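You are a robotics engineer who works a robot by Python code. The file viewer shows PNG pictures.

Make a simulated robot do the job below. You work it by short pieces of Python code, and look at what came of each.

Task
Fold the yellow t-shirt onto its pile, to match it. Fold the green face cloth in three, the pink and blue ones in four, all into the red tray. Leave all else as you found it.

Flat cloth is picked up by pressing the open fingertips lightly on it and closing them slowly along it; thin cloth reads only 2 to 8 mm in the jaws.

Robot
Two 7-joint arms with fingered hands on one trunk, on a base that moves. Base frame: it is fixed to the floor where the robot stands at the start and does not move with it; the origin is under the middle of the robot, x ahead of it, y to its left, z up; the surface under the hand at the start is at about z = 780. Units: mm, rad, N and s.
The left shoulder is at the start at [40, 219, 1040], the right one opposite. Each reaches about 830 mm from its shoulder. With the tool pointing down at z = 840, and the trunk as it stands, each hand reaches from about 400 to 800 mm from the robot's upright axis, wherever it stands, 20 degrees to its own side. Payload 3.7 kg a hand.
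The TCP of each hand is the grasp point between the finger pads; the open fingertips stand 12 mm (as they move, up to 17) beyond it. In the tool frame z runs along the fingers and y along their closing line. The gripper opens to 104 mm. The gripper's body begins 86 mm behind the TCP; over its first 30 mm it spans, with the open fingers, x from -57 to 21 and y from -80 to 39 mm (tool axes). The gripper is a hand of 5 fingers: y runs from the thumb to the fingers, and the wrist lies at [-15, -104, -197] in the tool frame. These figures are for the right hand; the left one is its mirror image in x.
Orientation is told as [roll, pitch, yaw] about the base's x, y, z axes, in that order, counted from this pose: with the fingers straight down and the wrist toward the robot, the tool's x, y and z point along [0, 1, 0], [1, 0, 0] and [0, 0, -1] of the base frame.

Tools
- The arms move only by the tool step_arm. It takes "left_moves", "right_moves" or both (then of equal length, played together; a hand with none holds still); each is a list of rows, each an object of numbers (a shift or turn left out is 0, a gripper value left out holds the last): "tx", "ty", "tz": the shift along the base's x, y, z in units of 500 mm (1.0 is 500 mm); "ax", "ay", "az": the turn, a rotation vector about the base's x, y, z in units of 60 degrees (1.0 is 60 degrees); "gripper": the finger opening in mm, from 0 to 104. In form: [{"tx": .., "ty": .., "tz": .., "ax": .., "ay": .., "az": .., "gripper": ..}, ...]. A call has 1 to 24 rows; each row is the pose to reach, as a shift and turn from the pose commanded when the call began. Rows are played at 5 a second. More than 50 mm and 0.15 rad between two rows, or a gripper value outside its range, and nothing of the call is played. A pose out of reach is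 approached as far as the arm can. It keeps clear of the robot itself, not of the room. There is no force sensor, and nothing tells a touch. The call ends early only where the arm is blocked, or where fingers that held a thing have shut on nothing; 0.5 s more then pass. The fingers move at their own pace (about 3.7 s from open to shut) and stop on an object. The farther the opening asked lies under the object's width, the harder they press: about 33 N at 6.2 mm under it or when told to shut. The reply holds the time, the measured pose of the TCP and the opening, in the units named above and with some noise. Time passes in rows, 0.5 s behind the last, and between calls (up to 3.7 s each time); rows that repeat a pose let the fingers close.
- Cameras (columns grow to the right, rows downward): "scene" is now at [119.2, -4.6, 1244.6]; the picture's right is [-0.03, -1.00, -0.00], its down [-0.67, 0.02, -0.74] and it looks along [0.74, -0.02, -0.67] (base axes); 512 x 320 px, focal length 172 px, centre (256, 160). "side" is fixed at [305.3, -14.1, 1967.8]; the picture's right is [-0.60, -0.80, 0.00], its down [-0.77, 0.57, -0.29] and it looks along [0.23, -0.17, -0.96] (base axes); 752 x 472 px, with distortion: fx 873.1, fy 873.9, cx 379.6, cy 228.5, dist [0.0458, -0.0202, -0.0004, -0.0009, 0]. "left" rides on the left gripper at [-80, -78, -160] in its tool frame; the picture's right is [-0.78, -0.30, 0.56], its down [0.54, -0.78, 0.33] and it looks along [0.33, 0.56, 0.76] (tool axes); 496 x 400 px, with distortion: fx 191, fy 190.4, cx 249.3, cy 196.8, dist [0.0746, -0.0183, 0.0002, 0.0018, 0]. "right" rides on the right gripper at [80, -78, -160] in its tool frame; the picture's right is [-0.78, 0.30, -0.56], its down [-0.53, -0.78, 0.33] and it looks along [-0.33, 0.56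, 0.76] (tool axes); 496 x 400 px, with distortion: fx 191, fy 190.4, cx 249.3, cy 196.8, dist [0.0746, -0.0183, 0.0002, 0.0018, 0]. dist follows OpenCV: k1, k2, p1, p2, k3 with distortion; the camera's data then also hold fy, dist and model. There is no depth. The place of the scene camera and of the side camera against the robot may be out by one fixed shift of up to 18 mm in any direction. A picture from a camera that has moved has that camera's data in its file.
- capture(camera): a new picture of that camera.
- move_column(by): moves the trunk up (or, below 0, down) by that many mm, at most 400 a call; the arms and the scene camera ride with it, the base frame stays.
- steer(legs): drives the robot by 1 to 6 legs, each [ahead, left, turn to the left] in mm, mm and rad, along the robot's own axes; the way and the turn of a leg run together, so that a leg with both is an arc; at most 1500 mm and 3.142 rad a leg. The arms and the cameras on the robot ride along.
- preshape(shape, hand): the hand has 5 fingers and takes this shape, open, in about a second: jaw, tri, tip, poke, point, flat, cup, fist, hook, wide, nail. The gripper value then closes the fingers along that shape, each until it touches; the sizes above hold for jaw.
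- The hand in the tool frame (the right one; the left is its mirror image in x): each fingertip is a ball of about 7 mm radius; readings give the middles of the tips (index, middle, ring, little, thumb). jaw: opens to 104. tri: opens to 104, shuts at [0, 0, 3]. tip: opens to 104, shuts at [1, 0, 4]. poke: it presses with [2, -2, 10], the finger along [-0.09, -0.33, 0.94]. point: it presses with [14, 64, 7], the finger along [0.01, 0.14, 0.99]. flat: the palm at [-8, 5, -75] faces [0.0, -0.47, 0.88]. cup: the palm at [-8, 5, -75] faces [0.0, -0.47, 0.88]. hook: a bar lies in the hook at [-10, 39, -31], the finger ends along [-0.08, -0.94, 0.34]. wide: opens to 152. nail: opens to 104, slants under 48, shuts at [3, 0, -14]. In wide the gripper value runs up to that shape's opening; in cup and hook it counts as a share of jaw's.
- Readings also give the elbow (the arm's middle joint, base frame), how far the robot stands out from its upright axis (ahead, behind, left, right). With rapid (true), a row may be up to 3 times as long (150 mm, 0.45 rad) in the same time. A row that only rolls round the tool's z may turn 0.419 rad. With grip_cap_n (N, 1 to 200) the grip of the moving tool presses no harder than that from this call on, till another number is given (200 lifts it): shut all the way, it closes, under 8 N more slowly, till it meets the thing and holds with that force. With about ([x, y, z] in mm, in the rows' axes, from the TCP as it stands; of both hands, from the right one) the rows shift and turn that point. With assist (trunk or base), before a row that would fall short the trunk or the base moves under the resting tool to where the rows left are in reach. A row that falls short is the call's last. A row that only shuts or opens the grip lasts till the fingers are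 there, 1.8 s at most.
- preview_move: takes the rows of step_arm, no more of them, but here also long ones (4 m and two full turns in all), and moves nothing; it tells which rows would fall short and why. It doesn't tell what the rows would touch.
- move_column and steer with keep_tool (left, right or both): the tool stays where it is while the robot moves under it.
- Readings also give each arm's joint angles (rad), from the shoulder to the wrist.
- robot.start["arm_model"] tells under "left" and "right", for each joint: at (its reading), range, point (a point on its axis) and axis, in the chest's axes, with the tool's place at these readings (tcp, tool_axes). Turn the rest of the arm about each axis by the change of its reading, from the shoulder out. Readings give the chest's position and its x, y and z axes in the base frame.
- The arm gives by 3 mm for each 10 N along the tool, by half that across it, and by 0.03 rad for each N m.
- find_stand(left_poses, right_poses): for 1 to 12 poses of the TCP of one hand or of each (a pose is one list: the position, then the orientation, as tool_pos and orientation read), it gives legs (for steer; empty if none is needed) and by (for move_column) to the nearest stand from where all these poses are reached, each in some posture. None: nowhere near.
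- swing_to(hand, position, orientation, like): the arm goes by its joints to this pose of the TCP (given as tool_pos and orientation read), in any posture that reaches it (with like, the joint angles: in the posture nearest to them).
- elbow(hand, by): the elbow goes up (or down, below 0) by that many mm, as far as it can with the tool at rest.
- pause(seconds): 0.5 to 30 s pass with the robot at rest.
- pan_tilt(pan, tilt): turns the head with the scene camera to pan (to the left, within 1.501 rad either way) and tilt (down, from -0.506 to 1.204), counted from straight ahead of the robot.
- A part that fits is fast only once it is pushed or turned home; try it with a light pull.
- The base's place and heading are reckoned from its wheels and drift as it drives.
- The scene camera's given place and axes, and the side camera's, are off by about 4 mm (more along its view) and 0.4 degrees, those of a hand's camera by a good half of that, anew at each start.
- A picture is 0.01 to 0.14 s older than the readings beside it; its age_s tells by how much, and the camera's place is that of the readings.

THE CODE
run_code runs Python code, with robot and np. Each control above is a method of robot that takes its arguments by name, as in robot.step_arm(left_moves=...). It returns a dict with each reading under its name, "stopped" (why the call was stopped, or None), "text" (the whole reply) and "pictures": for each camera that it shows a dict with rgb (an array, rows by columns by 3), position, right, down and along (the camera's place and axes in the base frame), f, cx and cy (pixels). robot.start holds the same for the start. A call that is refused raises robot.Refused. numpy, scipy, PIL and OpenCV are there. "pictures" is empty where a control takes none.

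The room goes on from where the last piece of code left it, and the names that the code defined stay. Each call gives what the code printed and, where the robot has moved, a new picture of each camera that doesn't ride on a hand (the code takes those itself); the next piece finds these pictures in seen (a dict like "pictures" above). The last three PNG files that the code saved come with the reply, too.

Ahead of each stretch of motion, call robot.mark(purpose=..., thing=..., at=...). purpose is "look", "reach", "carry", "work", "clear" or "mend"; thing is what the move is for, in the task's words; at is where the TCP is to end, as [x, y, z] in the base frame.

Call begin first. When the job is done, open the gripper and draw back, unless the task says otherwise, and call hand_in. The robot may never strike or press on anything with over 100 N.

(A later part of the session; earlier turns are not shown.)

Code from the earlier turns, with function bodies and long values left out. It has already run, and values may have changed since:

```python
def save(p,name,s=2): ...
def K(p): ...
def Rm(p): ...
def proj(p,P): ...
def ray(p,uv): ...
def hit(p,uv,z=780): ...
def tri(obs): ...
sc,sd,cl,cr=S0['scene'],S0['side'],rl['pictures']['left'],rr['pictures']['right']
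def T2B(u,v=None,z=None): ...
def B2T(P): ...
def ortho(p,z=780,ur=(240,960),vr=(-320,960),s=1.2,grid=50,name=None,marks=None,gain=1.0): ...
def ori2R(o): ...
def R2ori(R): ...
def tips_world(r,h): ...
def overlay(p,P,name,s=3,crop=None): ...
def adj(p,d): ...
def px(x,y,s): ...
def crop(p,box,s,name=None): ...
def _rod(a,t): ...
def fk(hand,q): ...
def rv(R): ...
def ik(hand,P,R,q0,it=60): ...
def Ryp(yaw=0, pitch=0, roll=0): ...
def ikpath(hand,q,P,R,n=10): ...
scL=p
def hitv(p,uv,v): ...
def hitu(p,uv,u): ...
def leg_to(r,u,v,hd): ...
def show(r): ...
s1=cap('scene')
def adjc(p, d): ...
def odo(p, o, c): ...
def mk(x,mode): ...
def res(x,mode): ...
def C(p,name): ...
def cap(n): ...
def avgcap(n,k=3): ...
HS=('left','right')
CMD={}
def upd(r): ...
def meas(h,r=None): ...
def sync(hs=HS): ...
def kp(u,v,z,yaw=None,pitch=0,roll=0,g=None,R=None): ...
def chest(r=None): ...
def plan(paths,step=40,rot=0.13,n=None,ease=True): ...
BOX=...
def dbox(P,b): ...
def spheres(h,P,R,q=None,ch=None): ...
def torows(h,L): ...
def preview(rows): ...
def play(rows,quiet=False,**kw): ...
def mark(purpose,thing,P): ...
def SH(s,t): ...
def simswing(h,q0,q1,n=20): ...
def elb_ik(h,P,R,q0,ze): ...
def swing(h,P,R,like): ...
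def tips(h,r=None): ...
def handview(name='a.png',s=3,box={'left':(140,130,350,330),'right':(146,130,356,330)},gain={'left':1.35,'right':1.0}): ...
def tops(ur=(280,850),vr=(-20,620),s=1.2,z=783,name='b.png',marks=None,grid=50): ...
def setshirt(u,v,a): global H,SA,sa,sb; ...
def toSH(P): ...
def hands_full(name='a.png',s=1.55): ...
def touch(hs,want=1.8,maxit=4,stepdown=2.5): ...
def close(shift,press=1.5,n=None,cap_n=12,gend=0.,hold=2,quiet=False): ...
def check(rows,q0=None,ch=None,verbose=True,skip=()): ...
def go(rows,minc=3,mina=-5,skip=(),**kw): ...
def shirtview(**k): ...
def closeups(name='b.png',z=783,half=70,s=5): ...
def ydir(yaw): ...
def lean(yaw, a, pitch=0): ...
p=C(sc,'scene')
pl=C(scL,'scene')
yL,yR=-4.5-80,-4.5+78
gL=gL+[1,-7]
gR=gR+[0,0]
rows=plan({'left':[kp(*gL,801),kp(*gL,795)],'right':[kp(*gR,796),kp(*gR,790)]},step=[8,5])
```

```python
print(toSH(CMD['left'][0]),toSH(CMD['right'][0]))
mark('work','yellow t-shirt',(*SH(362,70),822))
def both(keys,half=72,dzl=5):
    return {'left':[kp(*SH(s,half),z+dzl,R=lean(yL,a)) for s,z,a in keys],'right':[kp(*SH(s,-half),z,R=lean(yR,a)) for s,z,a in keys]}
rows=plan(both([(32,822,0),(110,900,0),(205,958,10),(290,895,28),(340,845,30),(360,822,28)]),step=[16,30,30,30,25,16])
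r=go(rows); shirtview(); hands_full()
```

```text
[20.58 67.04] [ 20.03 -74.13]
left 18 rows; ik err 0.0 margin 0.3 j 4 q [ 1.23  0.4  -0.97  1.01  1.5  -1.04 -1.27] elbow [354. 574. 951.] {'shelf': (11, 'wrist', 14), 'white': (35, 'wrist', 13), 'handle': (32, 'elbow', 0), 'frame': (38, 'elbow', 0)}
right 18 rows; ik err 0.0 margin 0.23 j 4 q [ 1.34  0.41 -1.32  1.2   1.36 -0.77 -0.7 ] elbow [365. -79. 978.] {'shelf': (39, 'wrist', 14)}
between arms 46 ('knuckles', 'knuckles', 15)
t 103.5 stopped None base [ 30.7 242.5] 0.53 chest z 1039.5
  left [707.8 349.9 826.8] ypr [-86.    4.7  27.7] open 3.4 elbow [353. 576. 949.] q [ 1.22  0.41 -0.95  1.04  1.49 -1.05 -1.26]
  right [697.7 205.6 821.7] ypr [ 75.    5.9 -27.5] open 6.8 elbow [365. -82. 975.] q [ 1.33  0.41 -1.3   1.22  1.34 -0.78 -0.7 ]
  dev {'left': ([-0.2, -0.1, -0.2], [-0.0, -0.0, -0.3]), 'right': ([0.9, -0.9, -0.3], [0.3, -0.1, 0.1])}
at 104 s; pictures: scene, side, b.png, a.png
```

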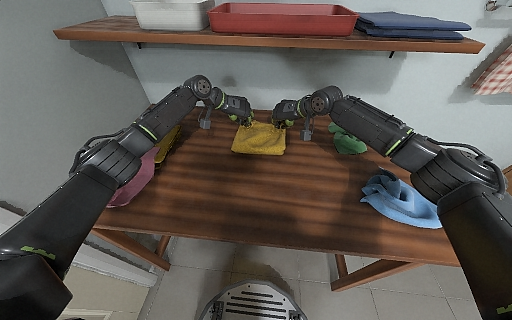

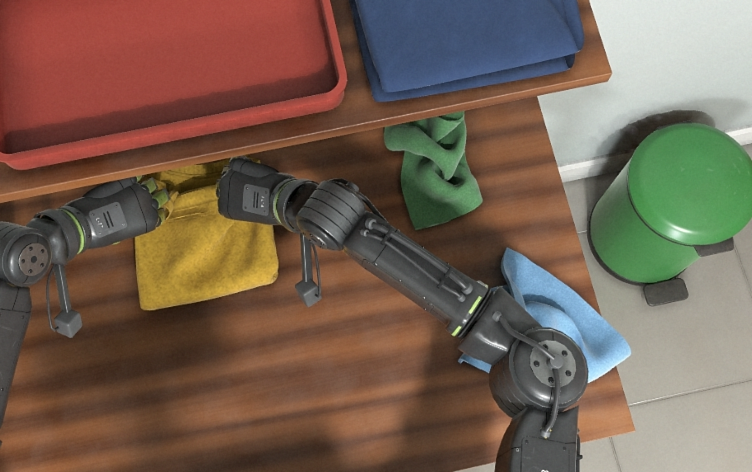

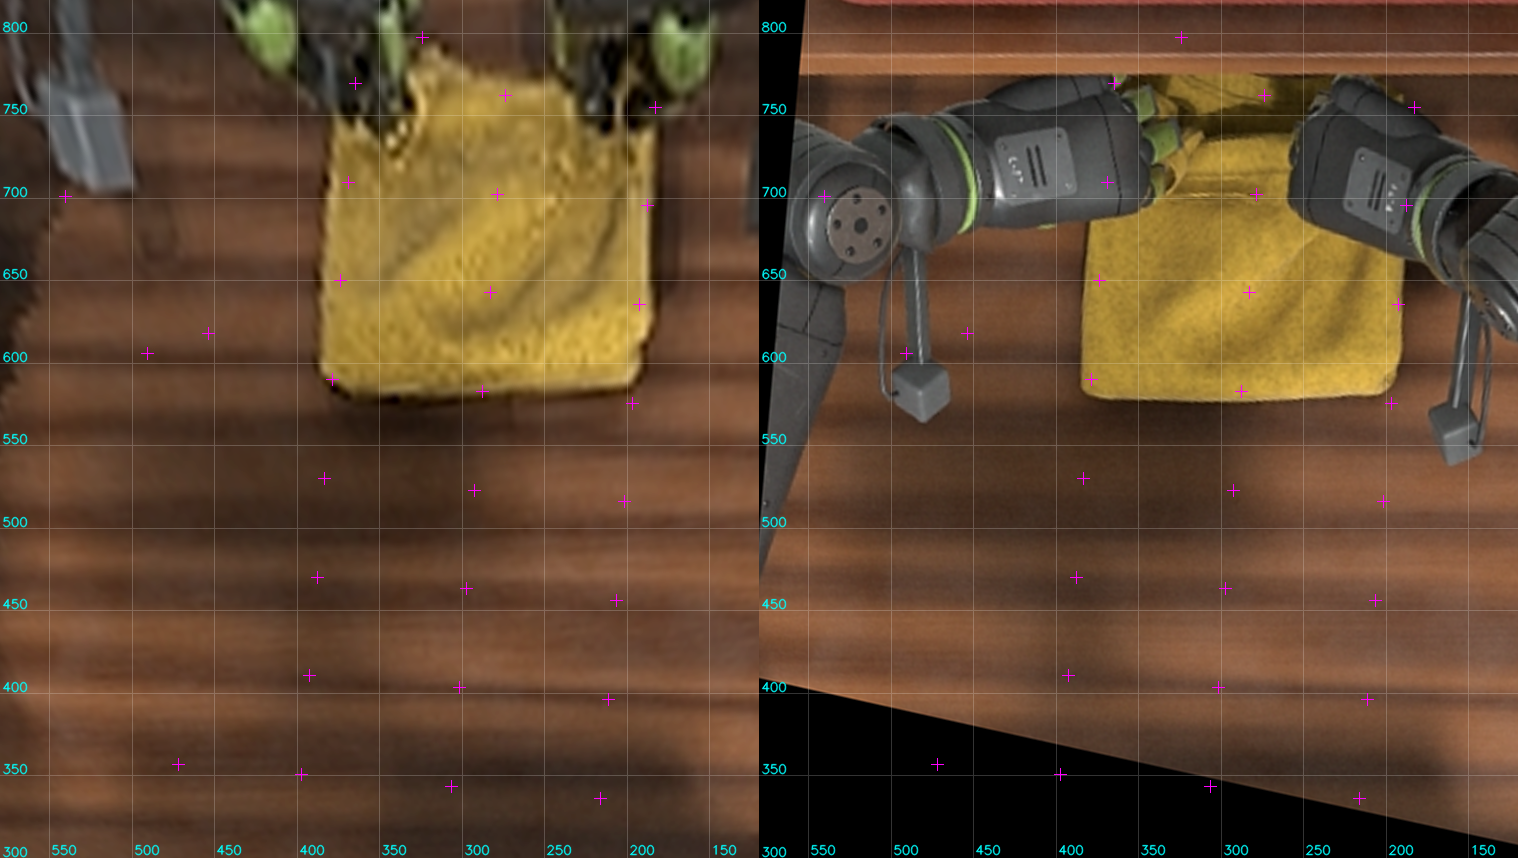

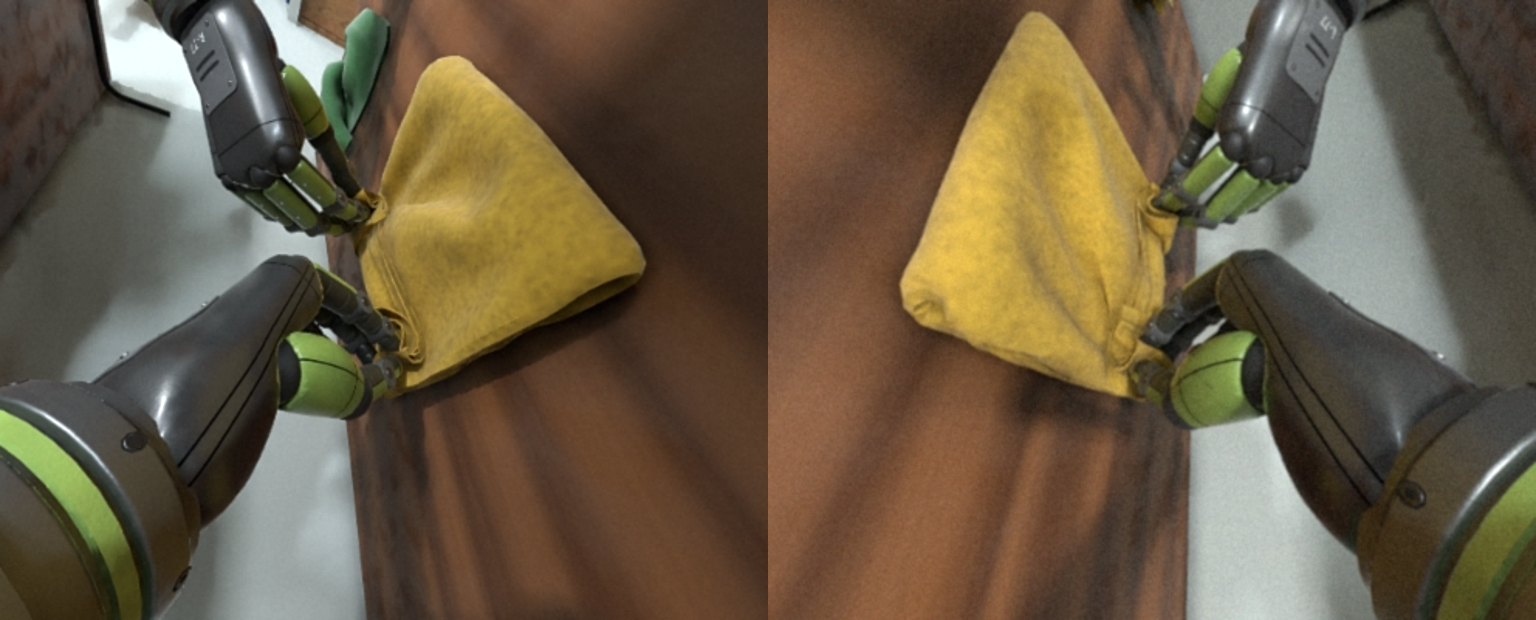

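```python
mark('clear','yellow t-shirt',(690,340,850))
rows=plan({'left':[kp(*SH(364,74),829,g=22),kp(*SH(364,78),850,R=lean(yL+8,28),g=30)],'right':[kp(*SH(364,-74),824,g=22),kp(*SH(364,-80),848,R=lean(yR-8,28),g=30)]},step=[8,14])
r=go(rows)
rows=plan({'left':[kp(685,315,850,-30,14,8,g=60),kp(672,285,832,22,2,0,g=100)],'right':[kp(630,120,885,45,14,-10),kp(520,30,900,20,10,0)]},step=35)
qq=check(rows)
sv=dict(CMD)
for h in rows: CMD[h]=rows[h][-1]
f=plan({'left':[kp(672,285,803,22,0,0),kp(560,310,803,5,0,0),kp(480,350,803,-55,0,0),kp(460,380,803,-155,0,0)]},step=25,rot=.1)
check(f,q0=qq); CMD.update(sv); preview({'left':rows['left'][::3]+f['left'][::2]})
```

```text
left 6 rows; ik err 0.1 margin 0.8 j 2 q [ 1.23  0.44 -0.95  1.1   1.44 -0.99 -1.08] elbow [352. 587. 952.] {'shelf': (14, 'wrist', 5), 'white': (39, 'wrist', 5)}
right 6 rows; ik err 0.0 margin 0.8 j 2 q [ 1.36  0.45 -1.3   1.29  1.24 -0.77 -0.46] elbow [364. -92. 984.] {'shelf': (32, 'wrist', 5)}
between arms 46 ('knuckles', 'knuckles', 0)
t 105.2 stopped None base [ 30.7 242.5] 0.53 chest z 1038.6
  left [712.4 355.7 849.7] ypr [-78.7   8.7  27. ] open 28.5 elbow [348. 590. 955.] q [ 1.24  0.46 -0.97  1.11  1.48 -0.98 -1.08]
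  right [700.8 197.3 848.6] ypr [ 67.8   9.5 -26.7] open 29.3 elbow [362. -95. 987.] q [ 1.38  0.45 -1.32  1.29  1.25 -0.76 -0.46]
  dev {'left': ([-0.1, 0.0, -0.3], [-0.3, -0.2, -0.2]), 'right': ([0.7, -0.8, 0.6], [0.2, -0.2, 0.1])}
left 14 rows; ik err 0.0 margin 0.37 j 6 q [ 1.26  0.07 -1.05  1.15  0.4  -1.64  1.17] elbow [377. 471. 949.] {'shelf': (20, 'wrist', 0)}
right 14 rows; ik err 0.0 margin 0.37 j 4 q [ 1.33  1.16 -1.16  2.14  1.1  -1.12  0.69] elbow [ 218. -256. 1014.] {'shelf': (31, 'wrist', 0)}
between arms 72 ('knuckles', 'knuckles', 0)
left 34 rows; ik err 0.0 margin 0.03 j 6 q [ 1.19  0.48 -1.07  1.39  1.83 -1.98 -1.72] elbow [343. 597. 940.] {}
between arms 117 ('cam', 'knuckles', 2)
PREVIEW: every row is in reach
at 105 s; pictures: scene, side
```

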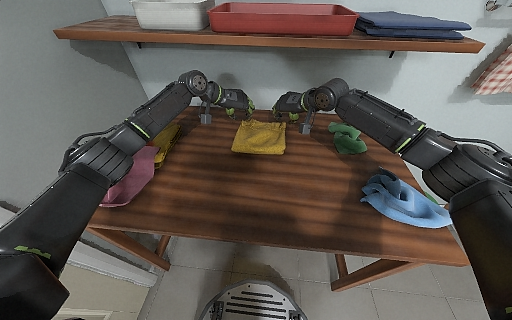

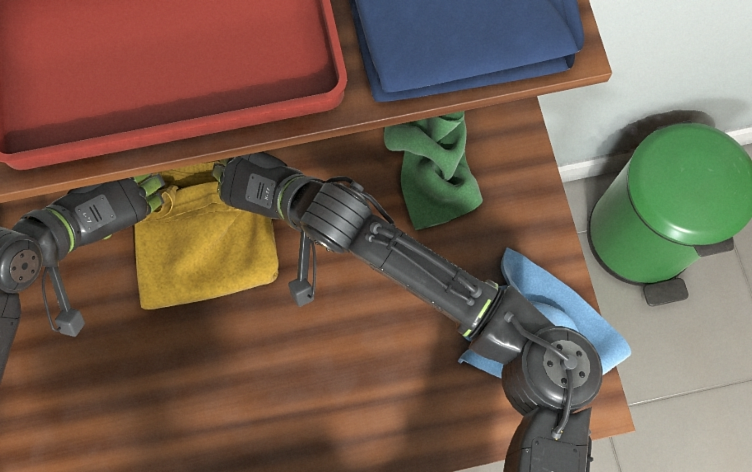

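```python
mark('reach','yellow t-shirt',(672,285,805))
r=go(rows); hands_full(); shirtview()
```

```text
left 14 rows; ik err 0.0 margin 0.37 j 6 q [ 1.26  0.07 -1.05  1.15  0.4  -1.64  1.17] elbow [377. 471. 949.] {'shelf': (20, 'wrist', 0)}
right 14 rows; ik err 0.0 margin 0.37 j 4 q [ 1.33  1.16 -1.16  2.14  1.1  -1.12  0.69] elbow [ 218. -256. 1014.] {'shelf': (31, 'wrist', 0)}
between arms 72 ('knuckles', 'knuckles', 0)
t 109.0 stopped None base [ 30.7 242.5] 0.53 chest z 1037.8
  left [671.2 284.4 832. ] ypr [21.9  2.   0. ] open 95.0 elbow [373. 468. 943.] q [ 1.23  0.06 -1.    1.17  0.37 -1.65  1.15]
  right [519.8  29.2 900.2] ypr [20.1  9.8 -0.1] open 29.3 elbow [ 219. -257. 1013.] q [ 1.34  1.15 -1.15  2.14  1.1  -1.14  0.69]
  dev {'left': ([-0.8, -0.6, 0.0], [0.0, -0.0, -0.1]), 'right': ([-0.2, -0.8, 0.2], [-0.2, 0.2, 0.1])}
at 109 s; pictures: scene, side, a.png, b.png
```

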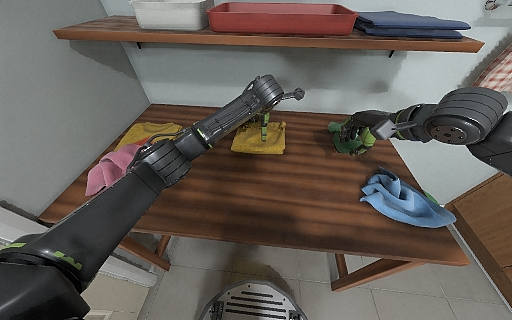

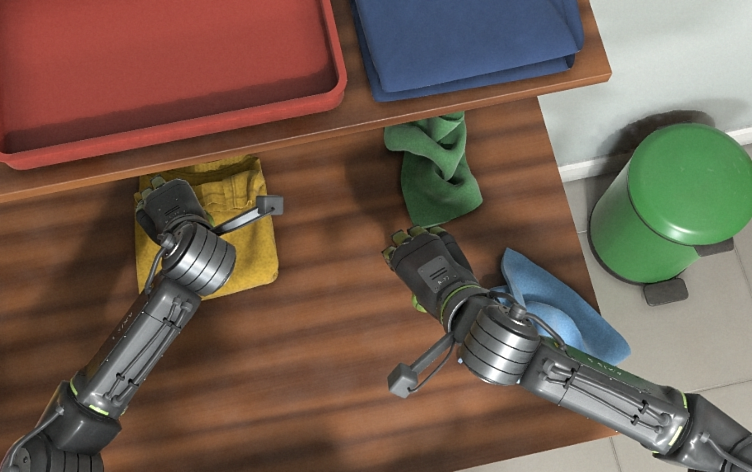

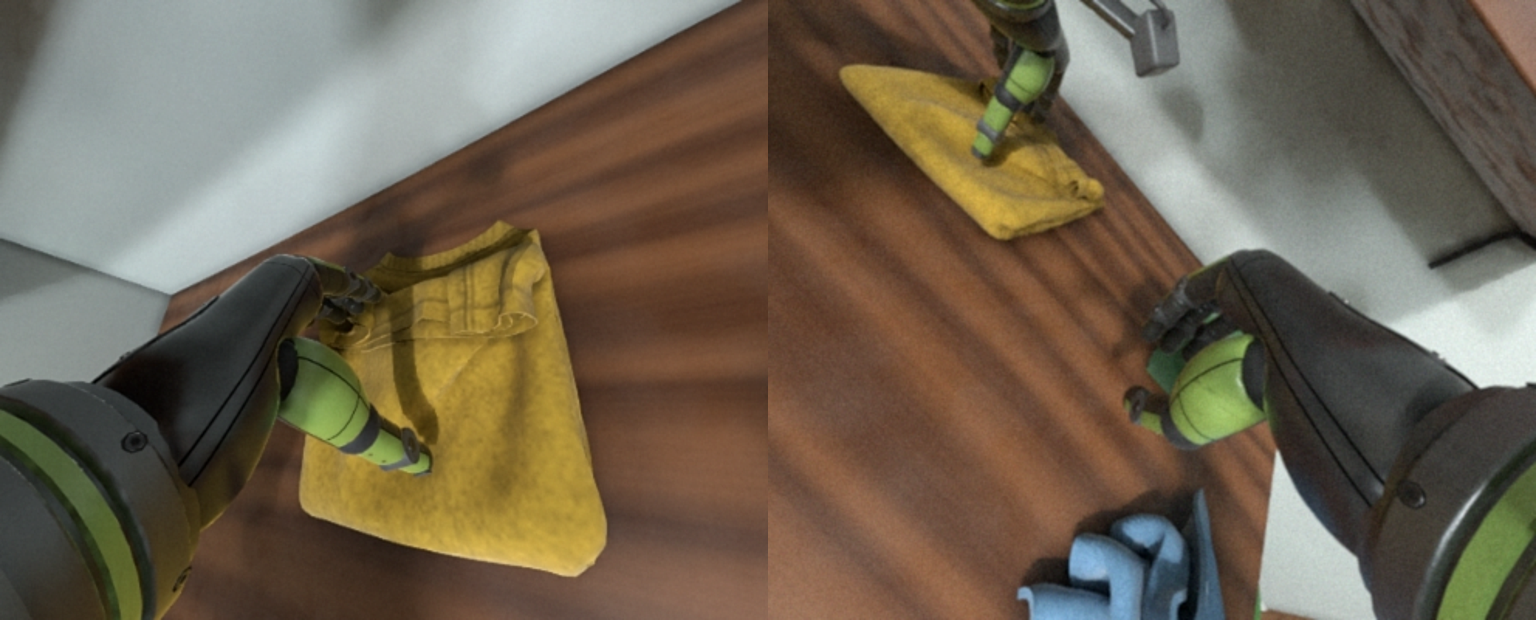

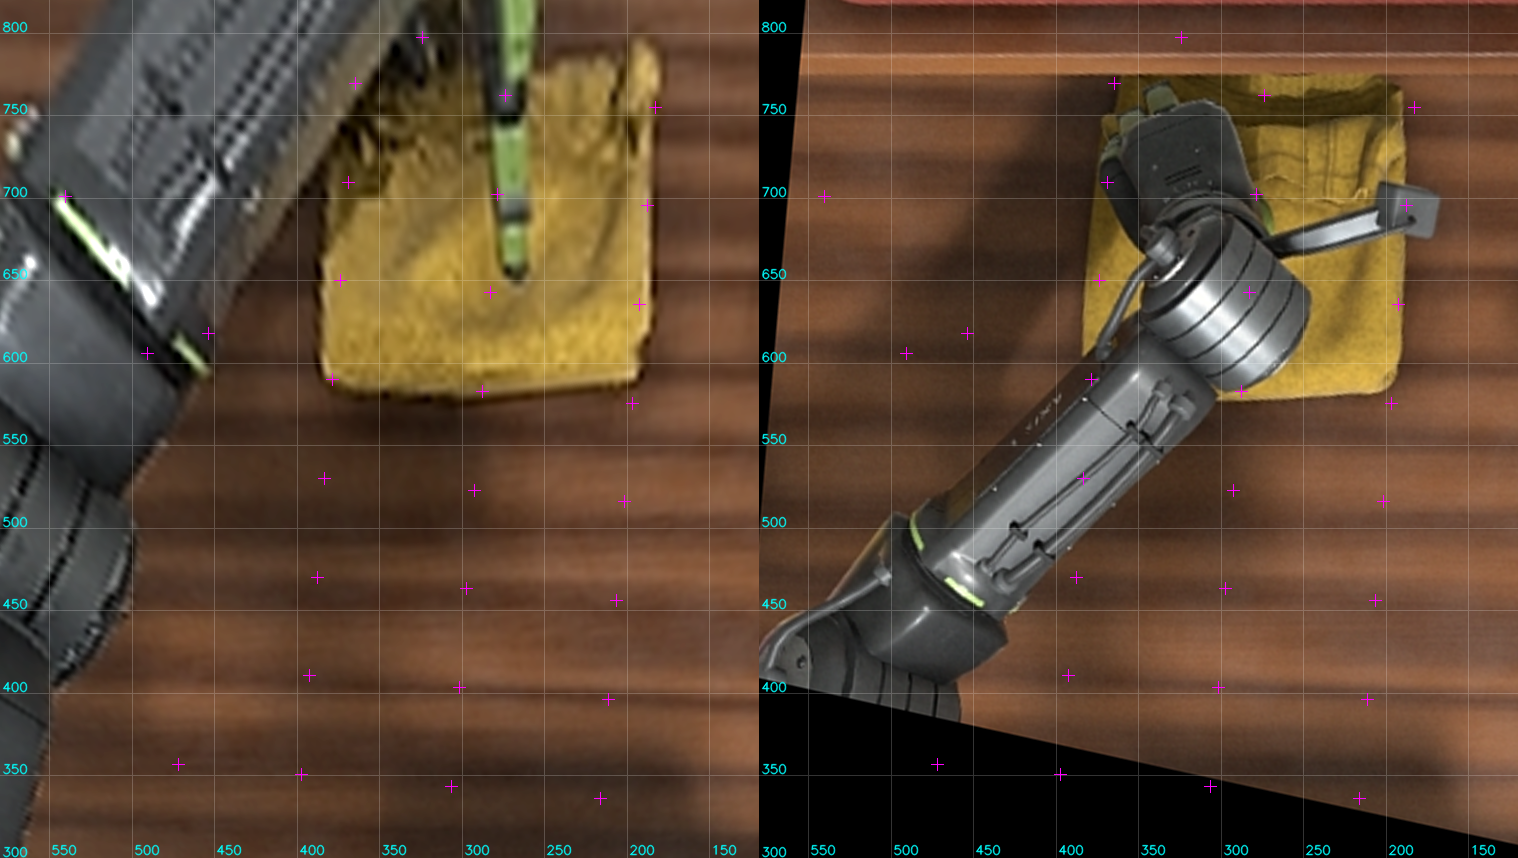

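```python
mark('work','yellow t-shirt',(460,380,805))
rows=plan({'left':[kp(674,280,815,22,1,0,g=102),kp(674,280,804)]},step=[12,5])
r=play(rows); touch(['left'],want=1.5)
hands_full('b.png')
z0=CMD['left'][0][2]
rows=plan({'left':[kp(624,288,z0,17,1,0)]},step=12)
r=go(rows); hands_full()
```

```text
t 110.1 stopped None base [ 30.7 242.5] 0.53 chest z 1039.5
  left [674.7 279.  807.9] ypr [21.9  1.9 -0.1] open 98.0 elbow [371. 463. 937.] q [ 1.21  0.05 -1.03  1.12  0.36 -1.59  1.17]
  right [519.2  28.9 900.8] ypr [20.1  9.9 -0.1] open 29.3 elbow [ 219. -256. 1014.] q [ 1.34  1.15 -1.16  2.14  1.1  -1.13  0.69]
  dev {'left': ([0.7, -1.0, 3.9], [0.2, -0.9, -0.1])}
touch {'left': (np.float64(2.3), [808.0, 806.5, 809.5, 827.7, 804.6])}
left 5 rows; ik err 0.0 margin 0.31 j 6 q [ 1.13  0.17 -1.03  1.43  0.39 -1.7   1.18] elbow [359. 502. 913.] {}
between arms 107 ('cam', 'knuckles', 4)
t 112.4 stopped None base [ 30.7 242.5] 0.53 chest z 1039.5
  left [624.8 287.1 808. ] ypr [16.9  1.8  0. ] open 92.7 elbow [358. 502. 912.] q [ 1.12  0.18 -1.03  1.44  0.38 -1.7   1.18]
  right [519.6  29.  900.7] ypr [20.1  9.9 -0.1] open 29.3 elbow [ 219. -256. 1014.] q [ 1.34  1.15 -1.16  2.14  1.1  -1.13  0.69]
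  dev {'left': ([0.8, -0.9, 1.6], [0.2, -0.7, -0.1])}
at 113 s; pictures: scene, side, b.png, a.png
```

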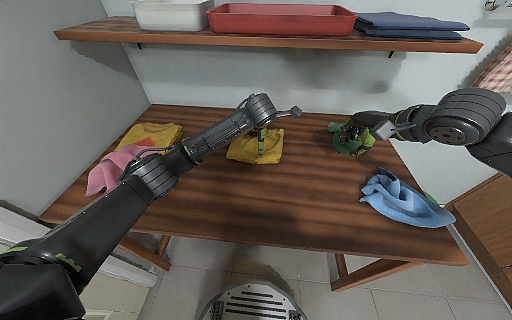

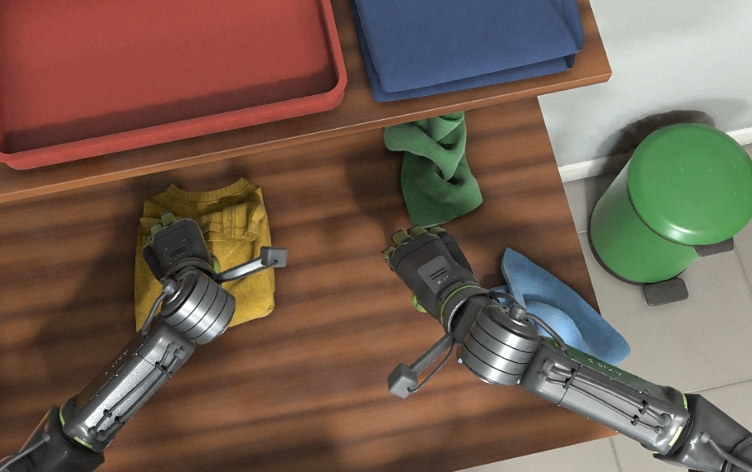

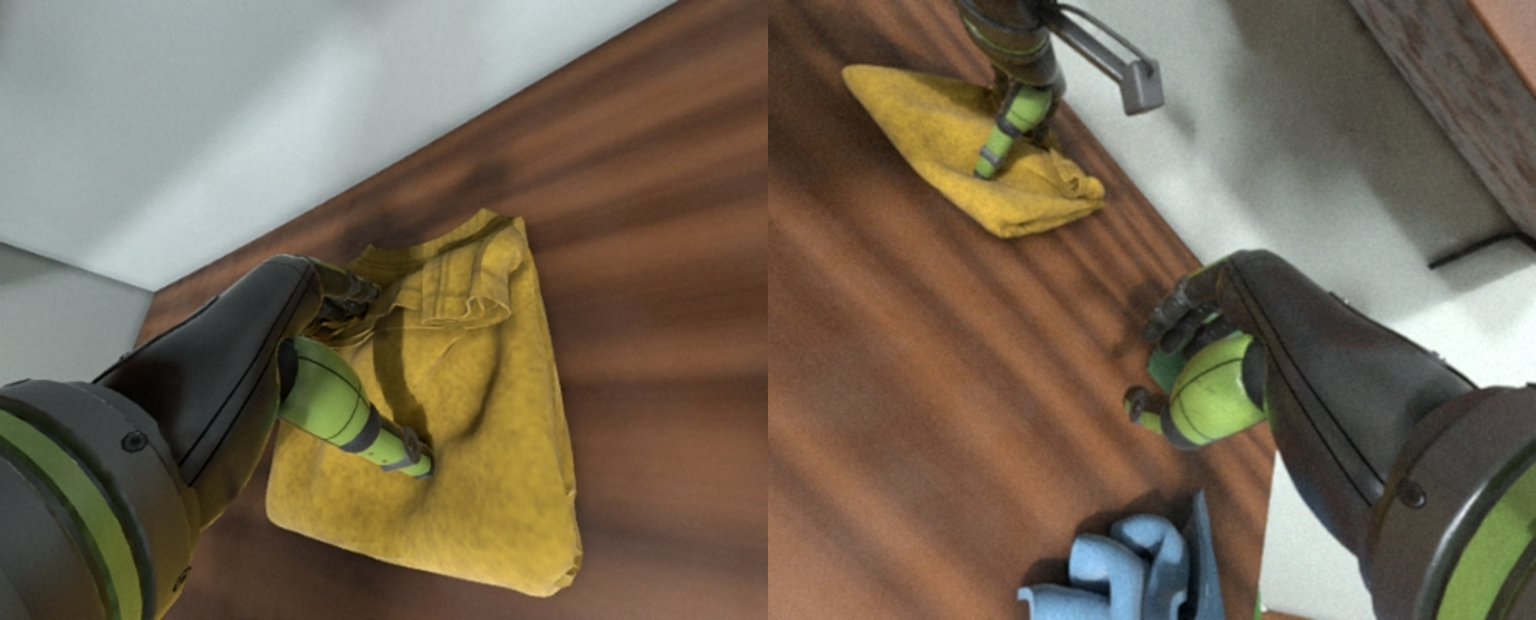

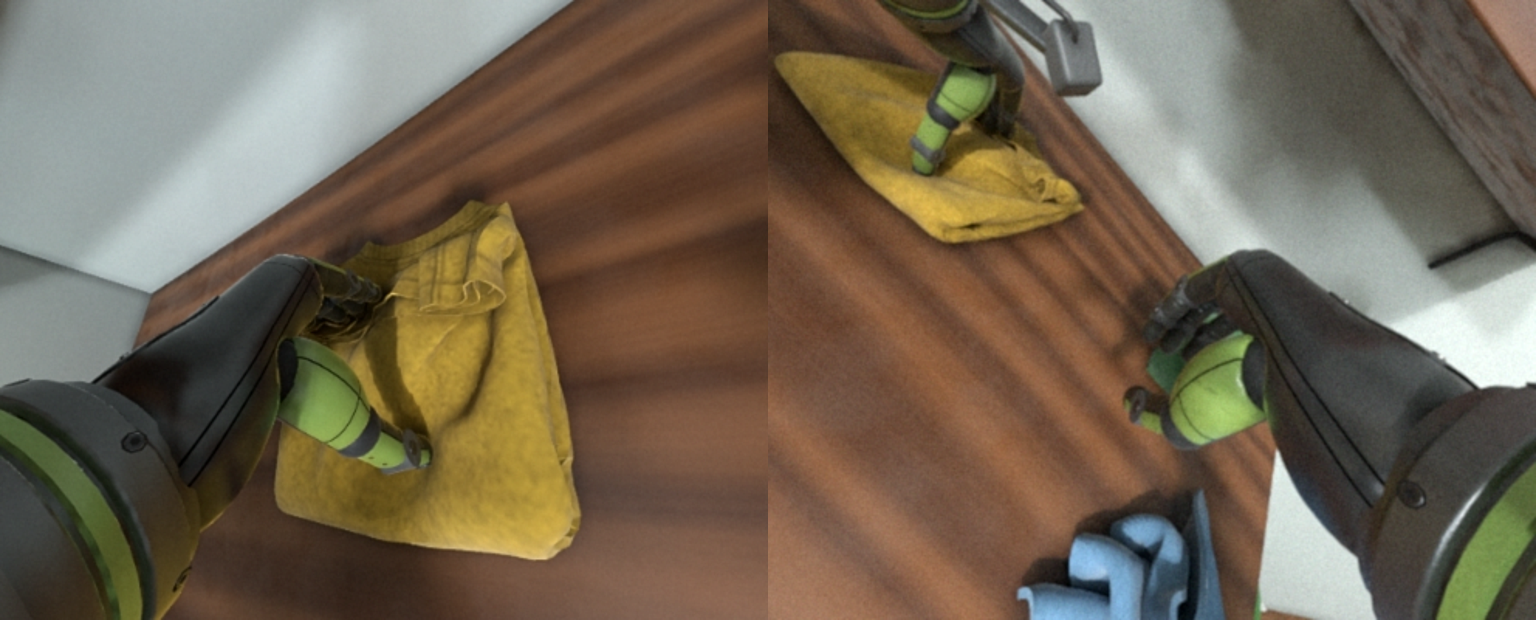

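```python
rows=plan({'left':[kp(555,315,805,0,1,0,g=104),kp(495,355,804.3,-35,1,0),kp(472,378,804,-62,1,0)]},step=20,rot=.085)
r=go(rows,grip_cap_n=200); hands_full(); print(r['left_fingertips'])
```

```text
left 17 rows; ik err 0.0 margin 0.3 j 6 q [ 0.92  0.86 -0.88  1.99  1.35 -1.22 -0.16] elbow [251. 694. 917.] {}
between arms 114 ('cam', 'knuckles', 0)
t 119.3 stopped None base [ 30.7 242.5] 0.53 chest z 1039.9
  left [472.3 378.  805.2] ypr [-61.8   1.6   0.3] open 96.5 elbow [249. 695. 917.] q [ 0.91  0.86 -0.87  2.    1.34 -1.22 -0.15]
  right [520.   29.6 900.5] ypr [20.1  9.8 -0.1] open 29.3 elbow [ 219. -256. 1014.] q [ 1.34  1.15 -1.16  2.13  1.1  -1.13  0.68]
  dev {'left': ([0.3, 0.0, 1.2], [-0.4, -0.5, 0.2])}
[[-5.4, 56.8, 2.5], [11.8, 58.7, 3.7], [26.0, 59.3, 0.6], [43.1, 56.7, -20.1], [-0.9, -59.4, 2.4]]
at 120 s; pictures: scene, side, a.png
```

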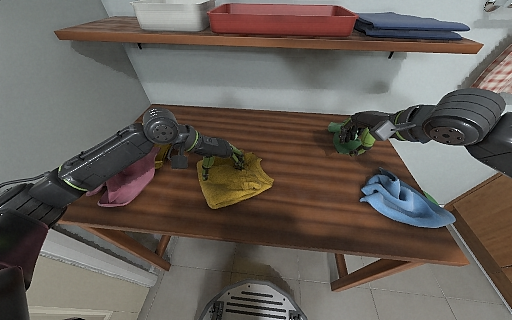

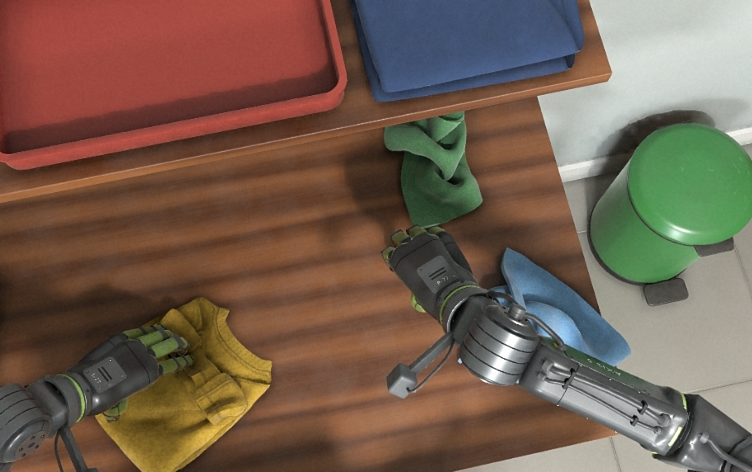

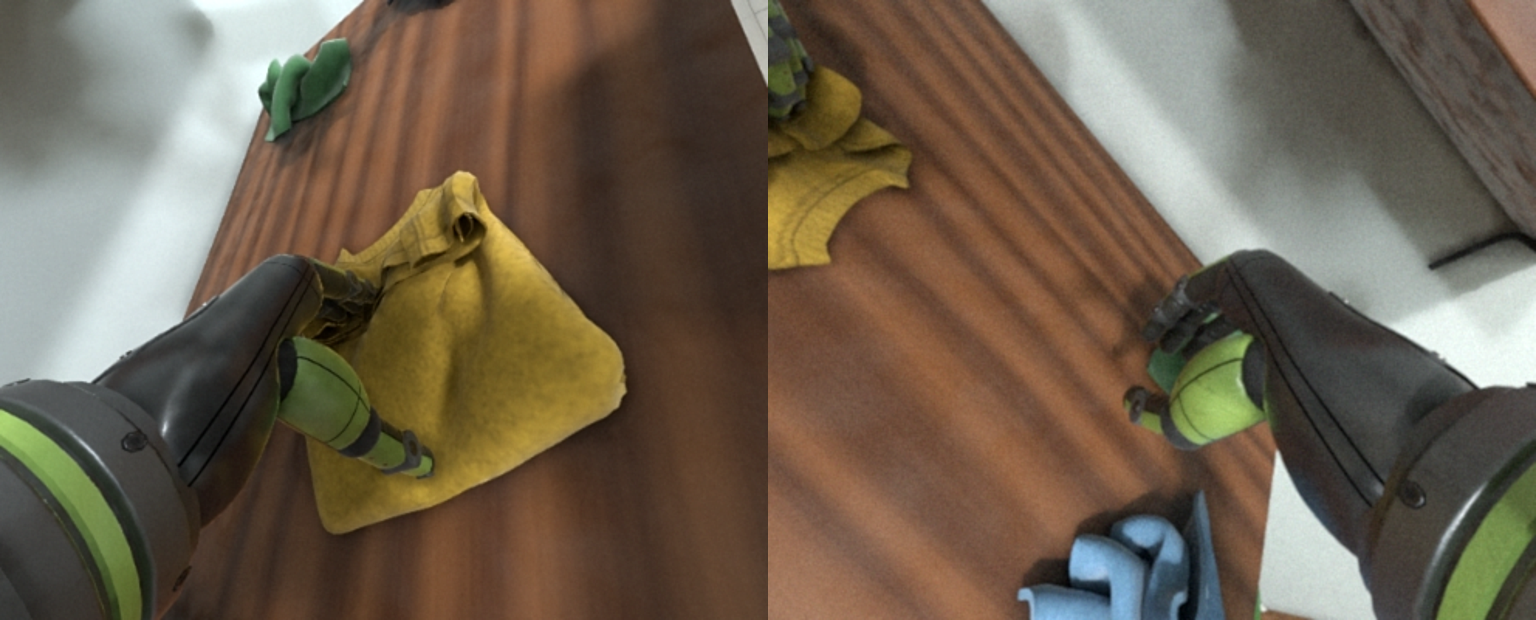

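```python
tops(ur=(290,640),vr=(200,560),s=2.1,z=795)
for yaw,P_ in ((-165,(440,400)),(-175,(420,410)),(-175,(440,420))):
    f=plan({'left':[kp(472,378,802,-64,4.5,0),kp(*P_,801,yaw,4.5,0)]},step=20,rot=.1); check(f); preview(f)
```

```text
left 19 rows; ik err 0.0 margin 0.04 j 6 q [ 1.3   0.54 -1.3   1.39  2.   -1.96 -1.91] elbow [342. 613. 970.] {}
between arms 286 ('knuckles', 'cam', 12)
PREVIEW: every row is in reach
left 21 rows; ik err 0.0 margin 0.05 j 6 q [ 1.39  0.58 -1.46  1.48  2.05 -1.95 -2.03] elbow [342. 622. 992.] {}
between arms 268 ('wrist', 'cam', 20)
PREVIEW: every row is in reach
left 21 rows; ik err 0.0 margin 0.04 j 6 q [ 1.42  0.56 -1.5   1.38  2.05 -1.97 -2.12] elbow [ 346.  616. 1000.] {}
between arms 286 ('wrist', 'cam', 20)
PREVIEW: every row is in reach
at 124 s; pictures: scene, side, b.png
```

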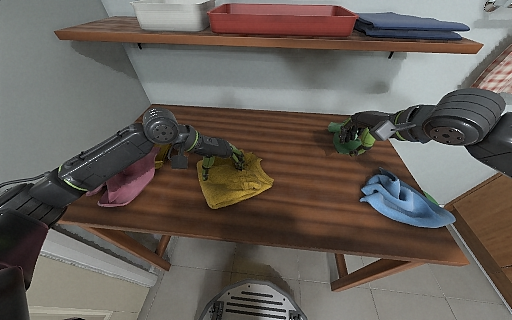

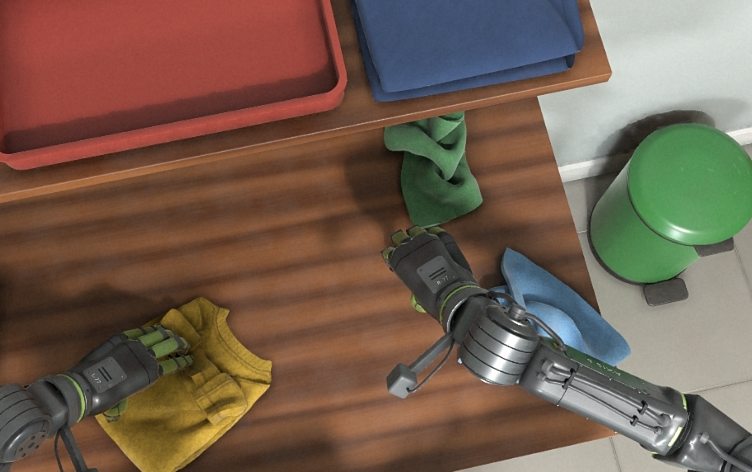

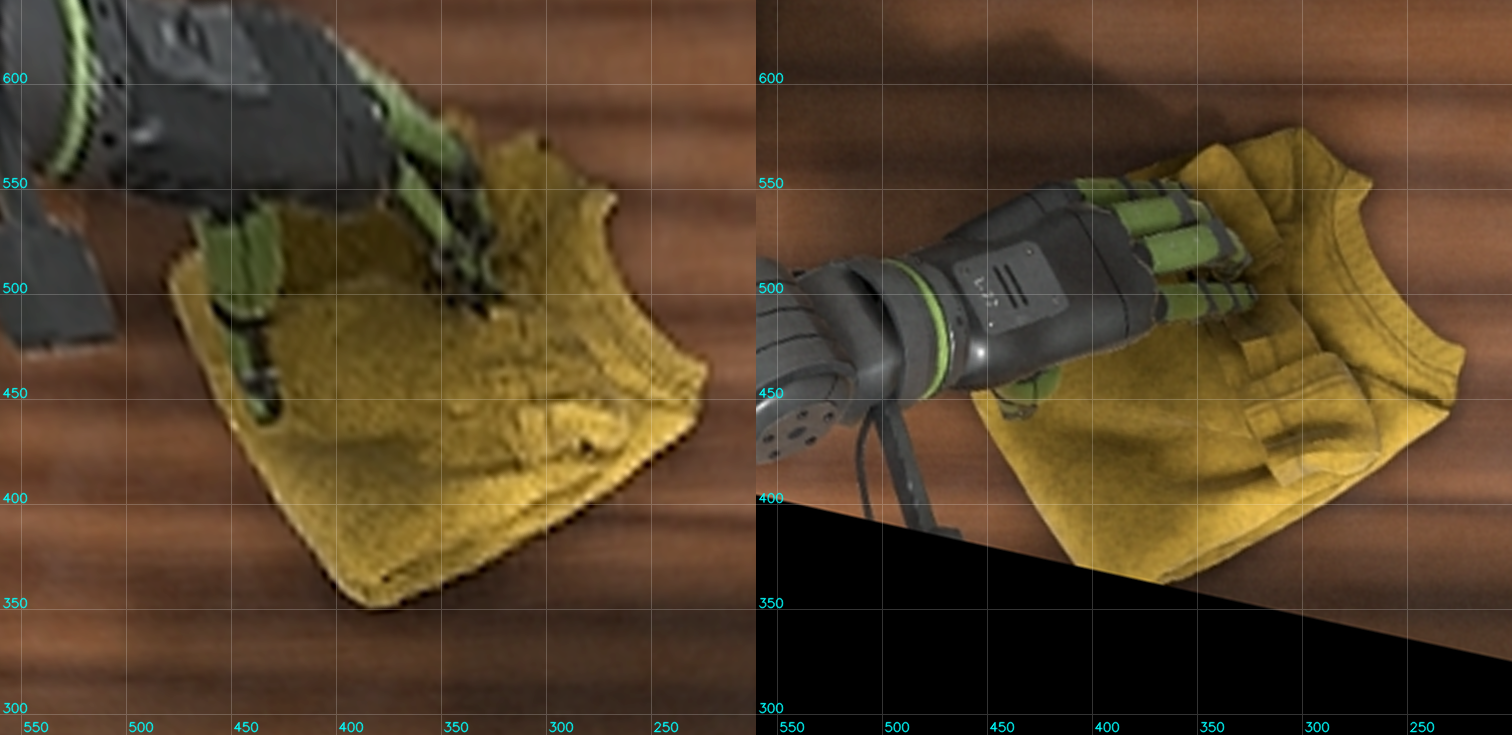

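```python
rows=plan({'left':[kp(473,375,801.5,-62,5,0,g=96)]},step=3)
r=play(rows); print(B2T(tips_world(r,'left'))[:,2])
rows=plan({'left':[kp(468,392,801,-115,5,0)]},step=20,rot=.09)
r=go(rows); hands_full(); print(B2T(tips_world(r,'left'))[:,2])
```

```text
t 126.6 stopped None base [ 30.7 242.5] 0.53 chest z 1039.9
  left [472.6 375.1 802.8] ypr [-61.9   5.2   0.1] open 95.4 elbow [239. 702. 916.] q [ 0.88  0.9  -0.87  2.01  1.37 -1.12 -0.18]
  right [519.9  29.6 900.7] ypr [20.1  9.9 -0.1] open 29.3 elbow [ 219. -256. 1014.] q [ 1.34  1.15 -1.16  2.13  1.1  -1.13  0.68]
  dev {'left': ([-0.4, 0.1, 1.3], [-0.1, -0.2, 0.1])}
[803.88 803.56 808.05 825.76 795.24]
left 11 rows; ik err 0.0 margin 0.38 j 6 q [ 1.04  0.69 -0.91  1.54  1.85 -1.63 -1.24] elbow [295. 654. 921.] {}
between arms 294 ('knuckles', 'cam', 0)
t 129.5 stopped None base [ 30.7 242.5] 0.53 chest z 1039.9
  left [467.4 391.8 803.3] ypr [-115.     5.     0.1] open 96.1 elbow [294. 653. 919.] q [ 1.03  0.69 -0.89  1.55  1.85 -1.64 -1.23]
  right [519.9  29.5 900.5] ypr [20.1  9.9 -0.1] open 29.3 elbow [ 219. -256. 1014.] q [ 1.34  1.15 -1.16  2.14  1.1  -1.13  0.68]
  dev {'left': ([-0.6, -0.2, 2.3], [-0.0, -0.1, -0.0])}
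[804.64 804.65 807.87 826.05 795.64]
at 130 s; pictures: scene, side, a.png
```

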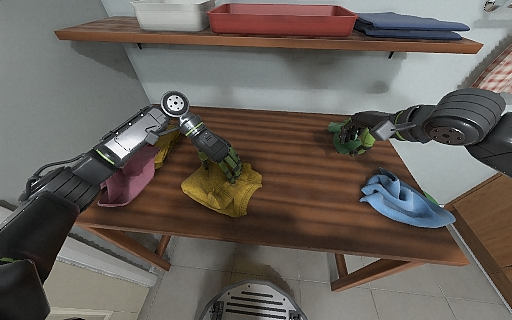

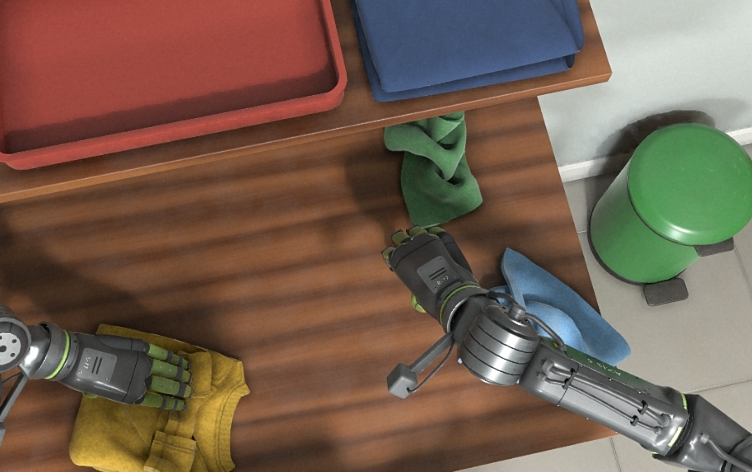

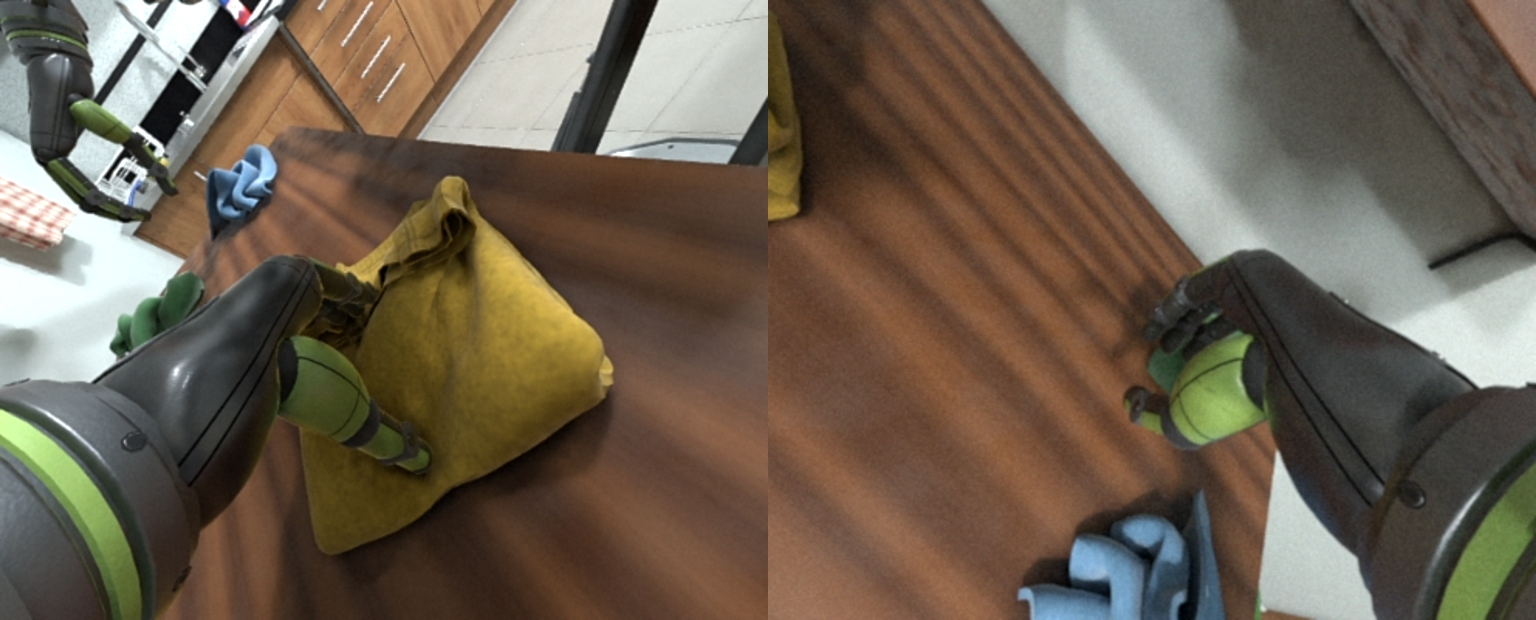

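```python
rows=plan({'left':[kp(462,405,801.5,-167,5,0)]},step=20,rot=.09)
r=go(rows); hands_full()
mark('clear','yellow t-shirt',(470,420,880))
rows=plan({'left':[kp(462,405,840,-165,5,0),kp(470,410,880,-120,4,0,g=70),kp(490,430,900,-70,4,0,g=40)]},step=25)
r=go(rows); tops(ur=(270,700),vr=(250,850),s=1.27,z=795)
```

```text
left 11 rows; ik err 0.0 margin 0.06 j 6 q [ 1.41  0.5  -1.47  1.25  2.07 -1.95 -2.06] elbow [354. 600. 997.] {}
between arms 293 ('wrist', 'knuckles', 10)
t 132.3 stopped None base [ 30.7 242.5] 0.53 chest z 1039.7
  left [462.2 405.  802.8] ypr [-166.8    5.    -0.1] open 90.4 elbow [ 354.  602. 1007.] q [ 1.45  0.51 -1.53  1.26  2.11 -1.92 -2.07]
  right [519.8  29.2 900.4] ypr [20.1  9.9 -0.1] open 29.3 elbow [ 219. -256. 1014.] q [ 1.34  1.15 -1.16  2.14  1.1  -1.13  0.69]
  dev {'left': ([0.2, -0.0, 1.3], [0.1, 0.0, 0.2])}
left 15 rows; ik err 0.0 margin 0.06 j 6 q [ 1.66  1.06 -1.52  1.83  1.99 -1.05 -0.54] elbow [ 239.  732. 1056.] {'shelf': (10, 'wrist', 3), 'tray': (37, 'wrist', 2), 'white': (34, 'wrist', 3), 'handle': (25, 'elbow', 14), 'frame': (32, 'elbow', 14)}
between arms 276 ('knuckles', 'cam', 3)
t 136.0 stopped None base [ 30.7 242.5] 0.53 chest z 1037.1
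  left [490.1 430.2 900.3] ypr [-69.9   4.1  -0.1] open 38.8 elbow [ 236.  732. 1071.] q [ 1.78  1.07 -1.66  1.83  2.05 -1.   -0.56]
  right [520.1  29.9 900.6] ypr [20.1  9.8 -0.1] open 29.3 elbow [ 220. -256. 1012.] q [ 1.34  1.15 -1.15  2.13  1.11 -1.13  0.68]
  dev {'left': ([0.1, 0.2, 0.3], [-0.1, 0.1, 0.1])}
at 136 s; pictures: scene, side, a.png, b.png
```

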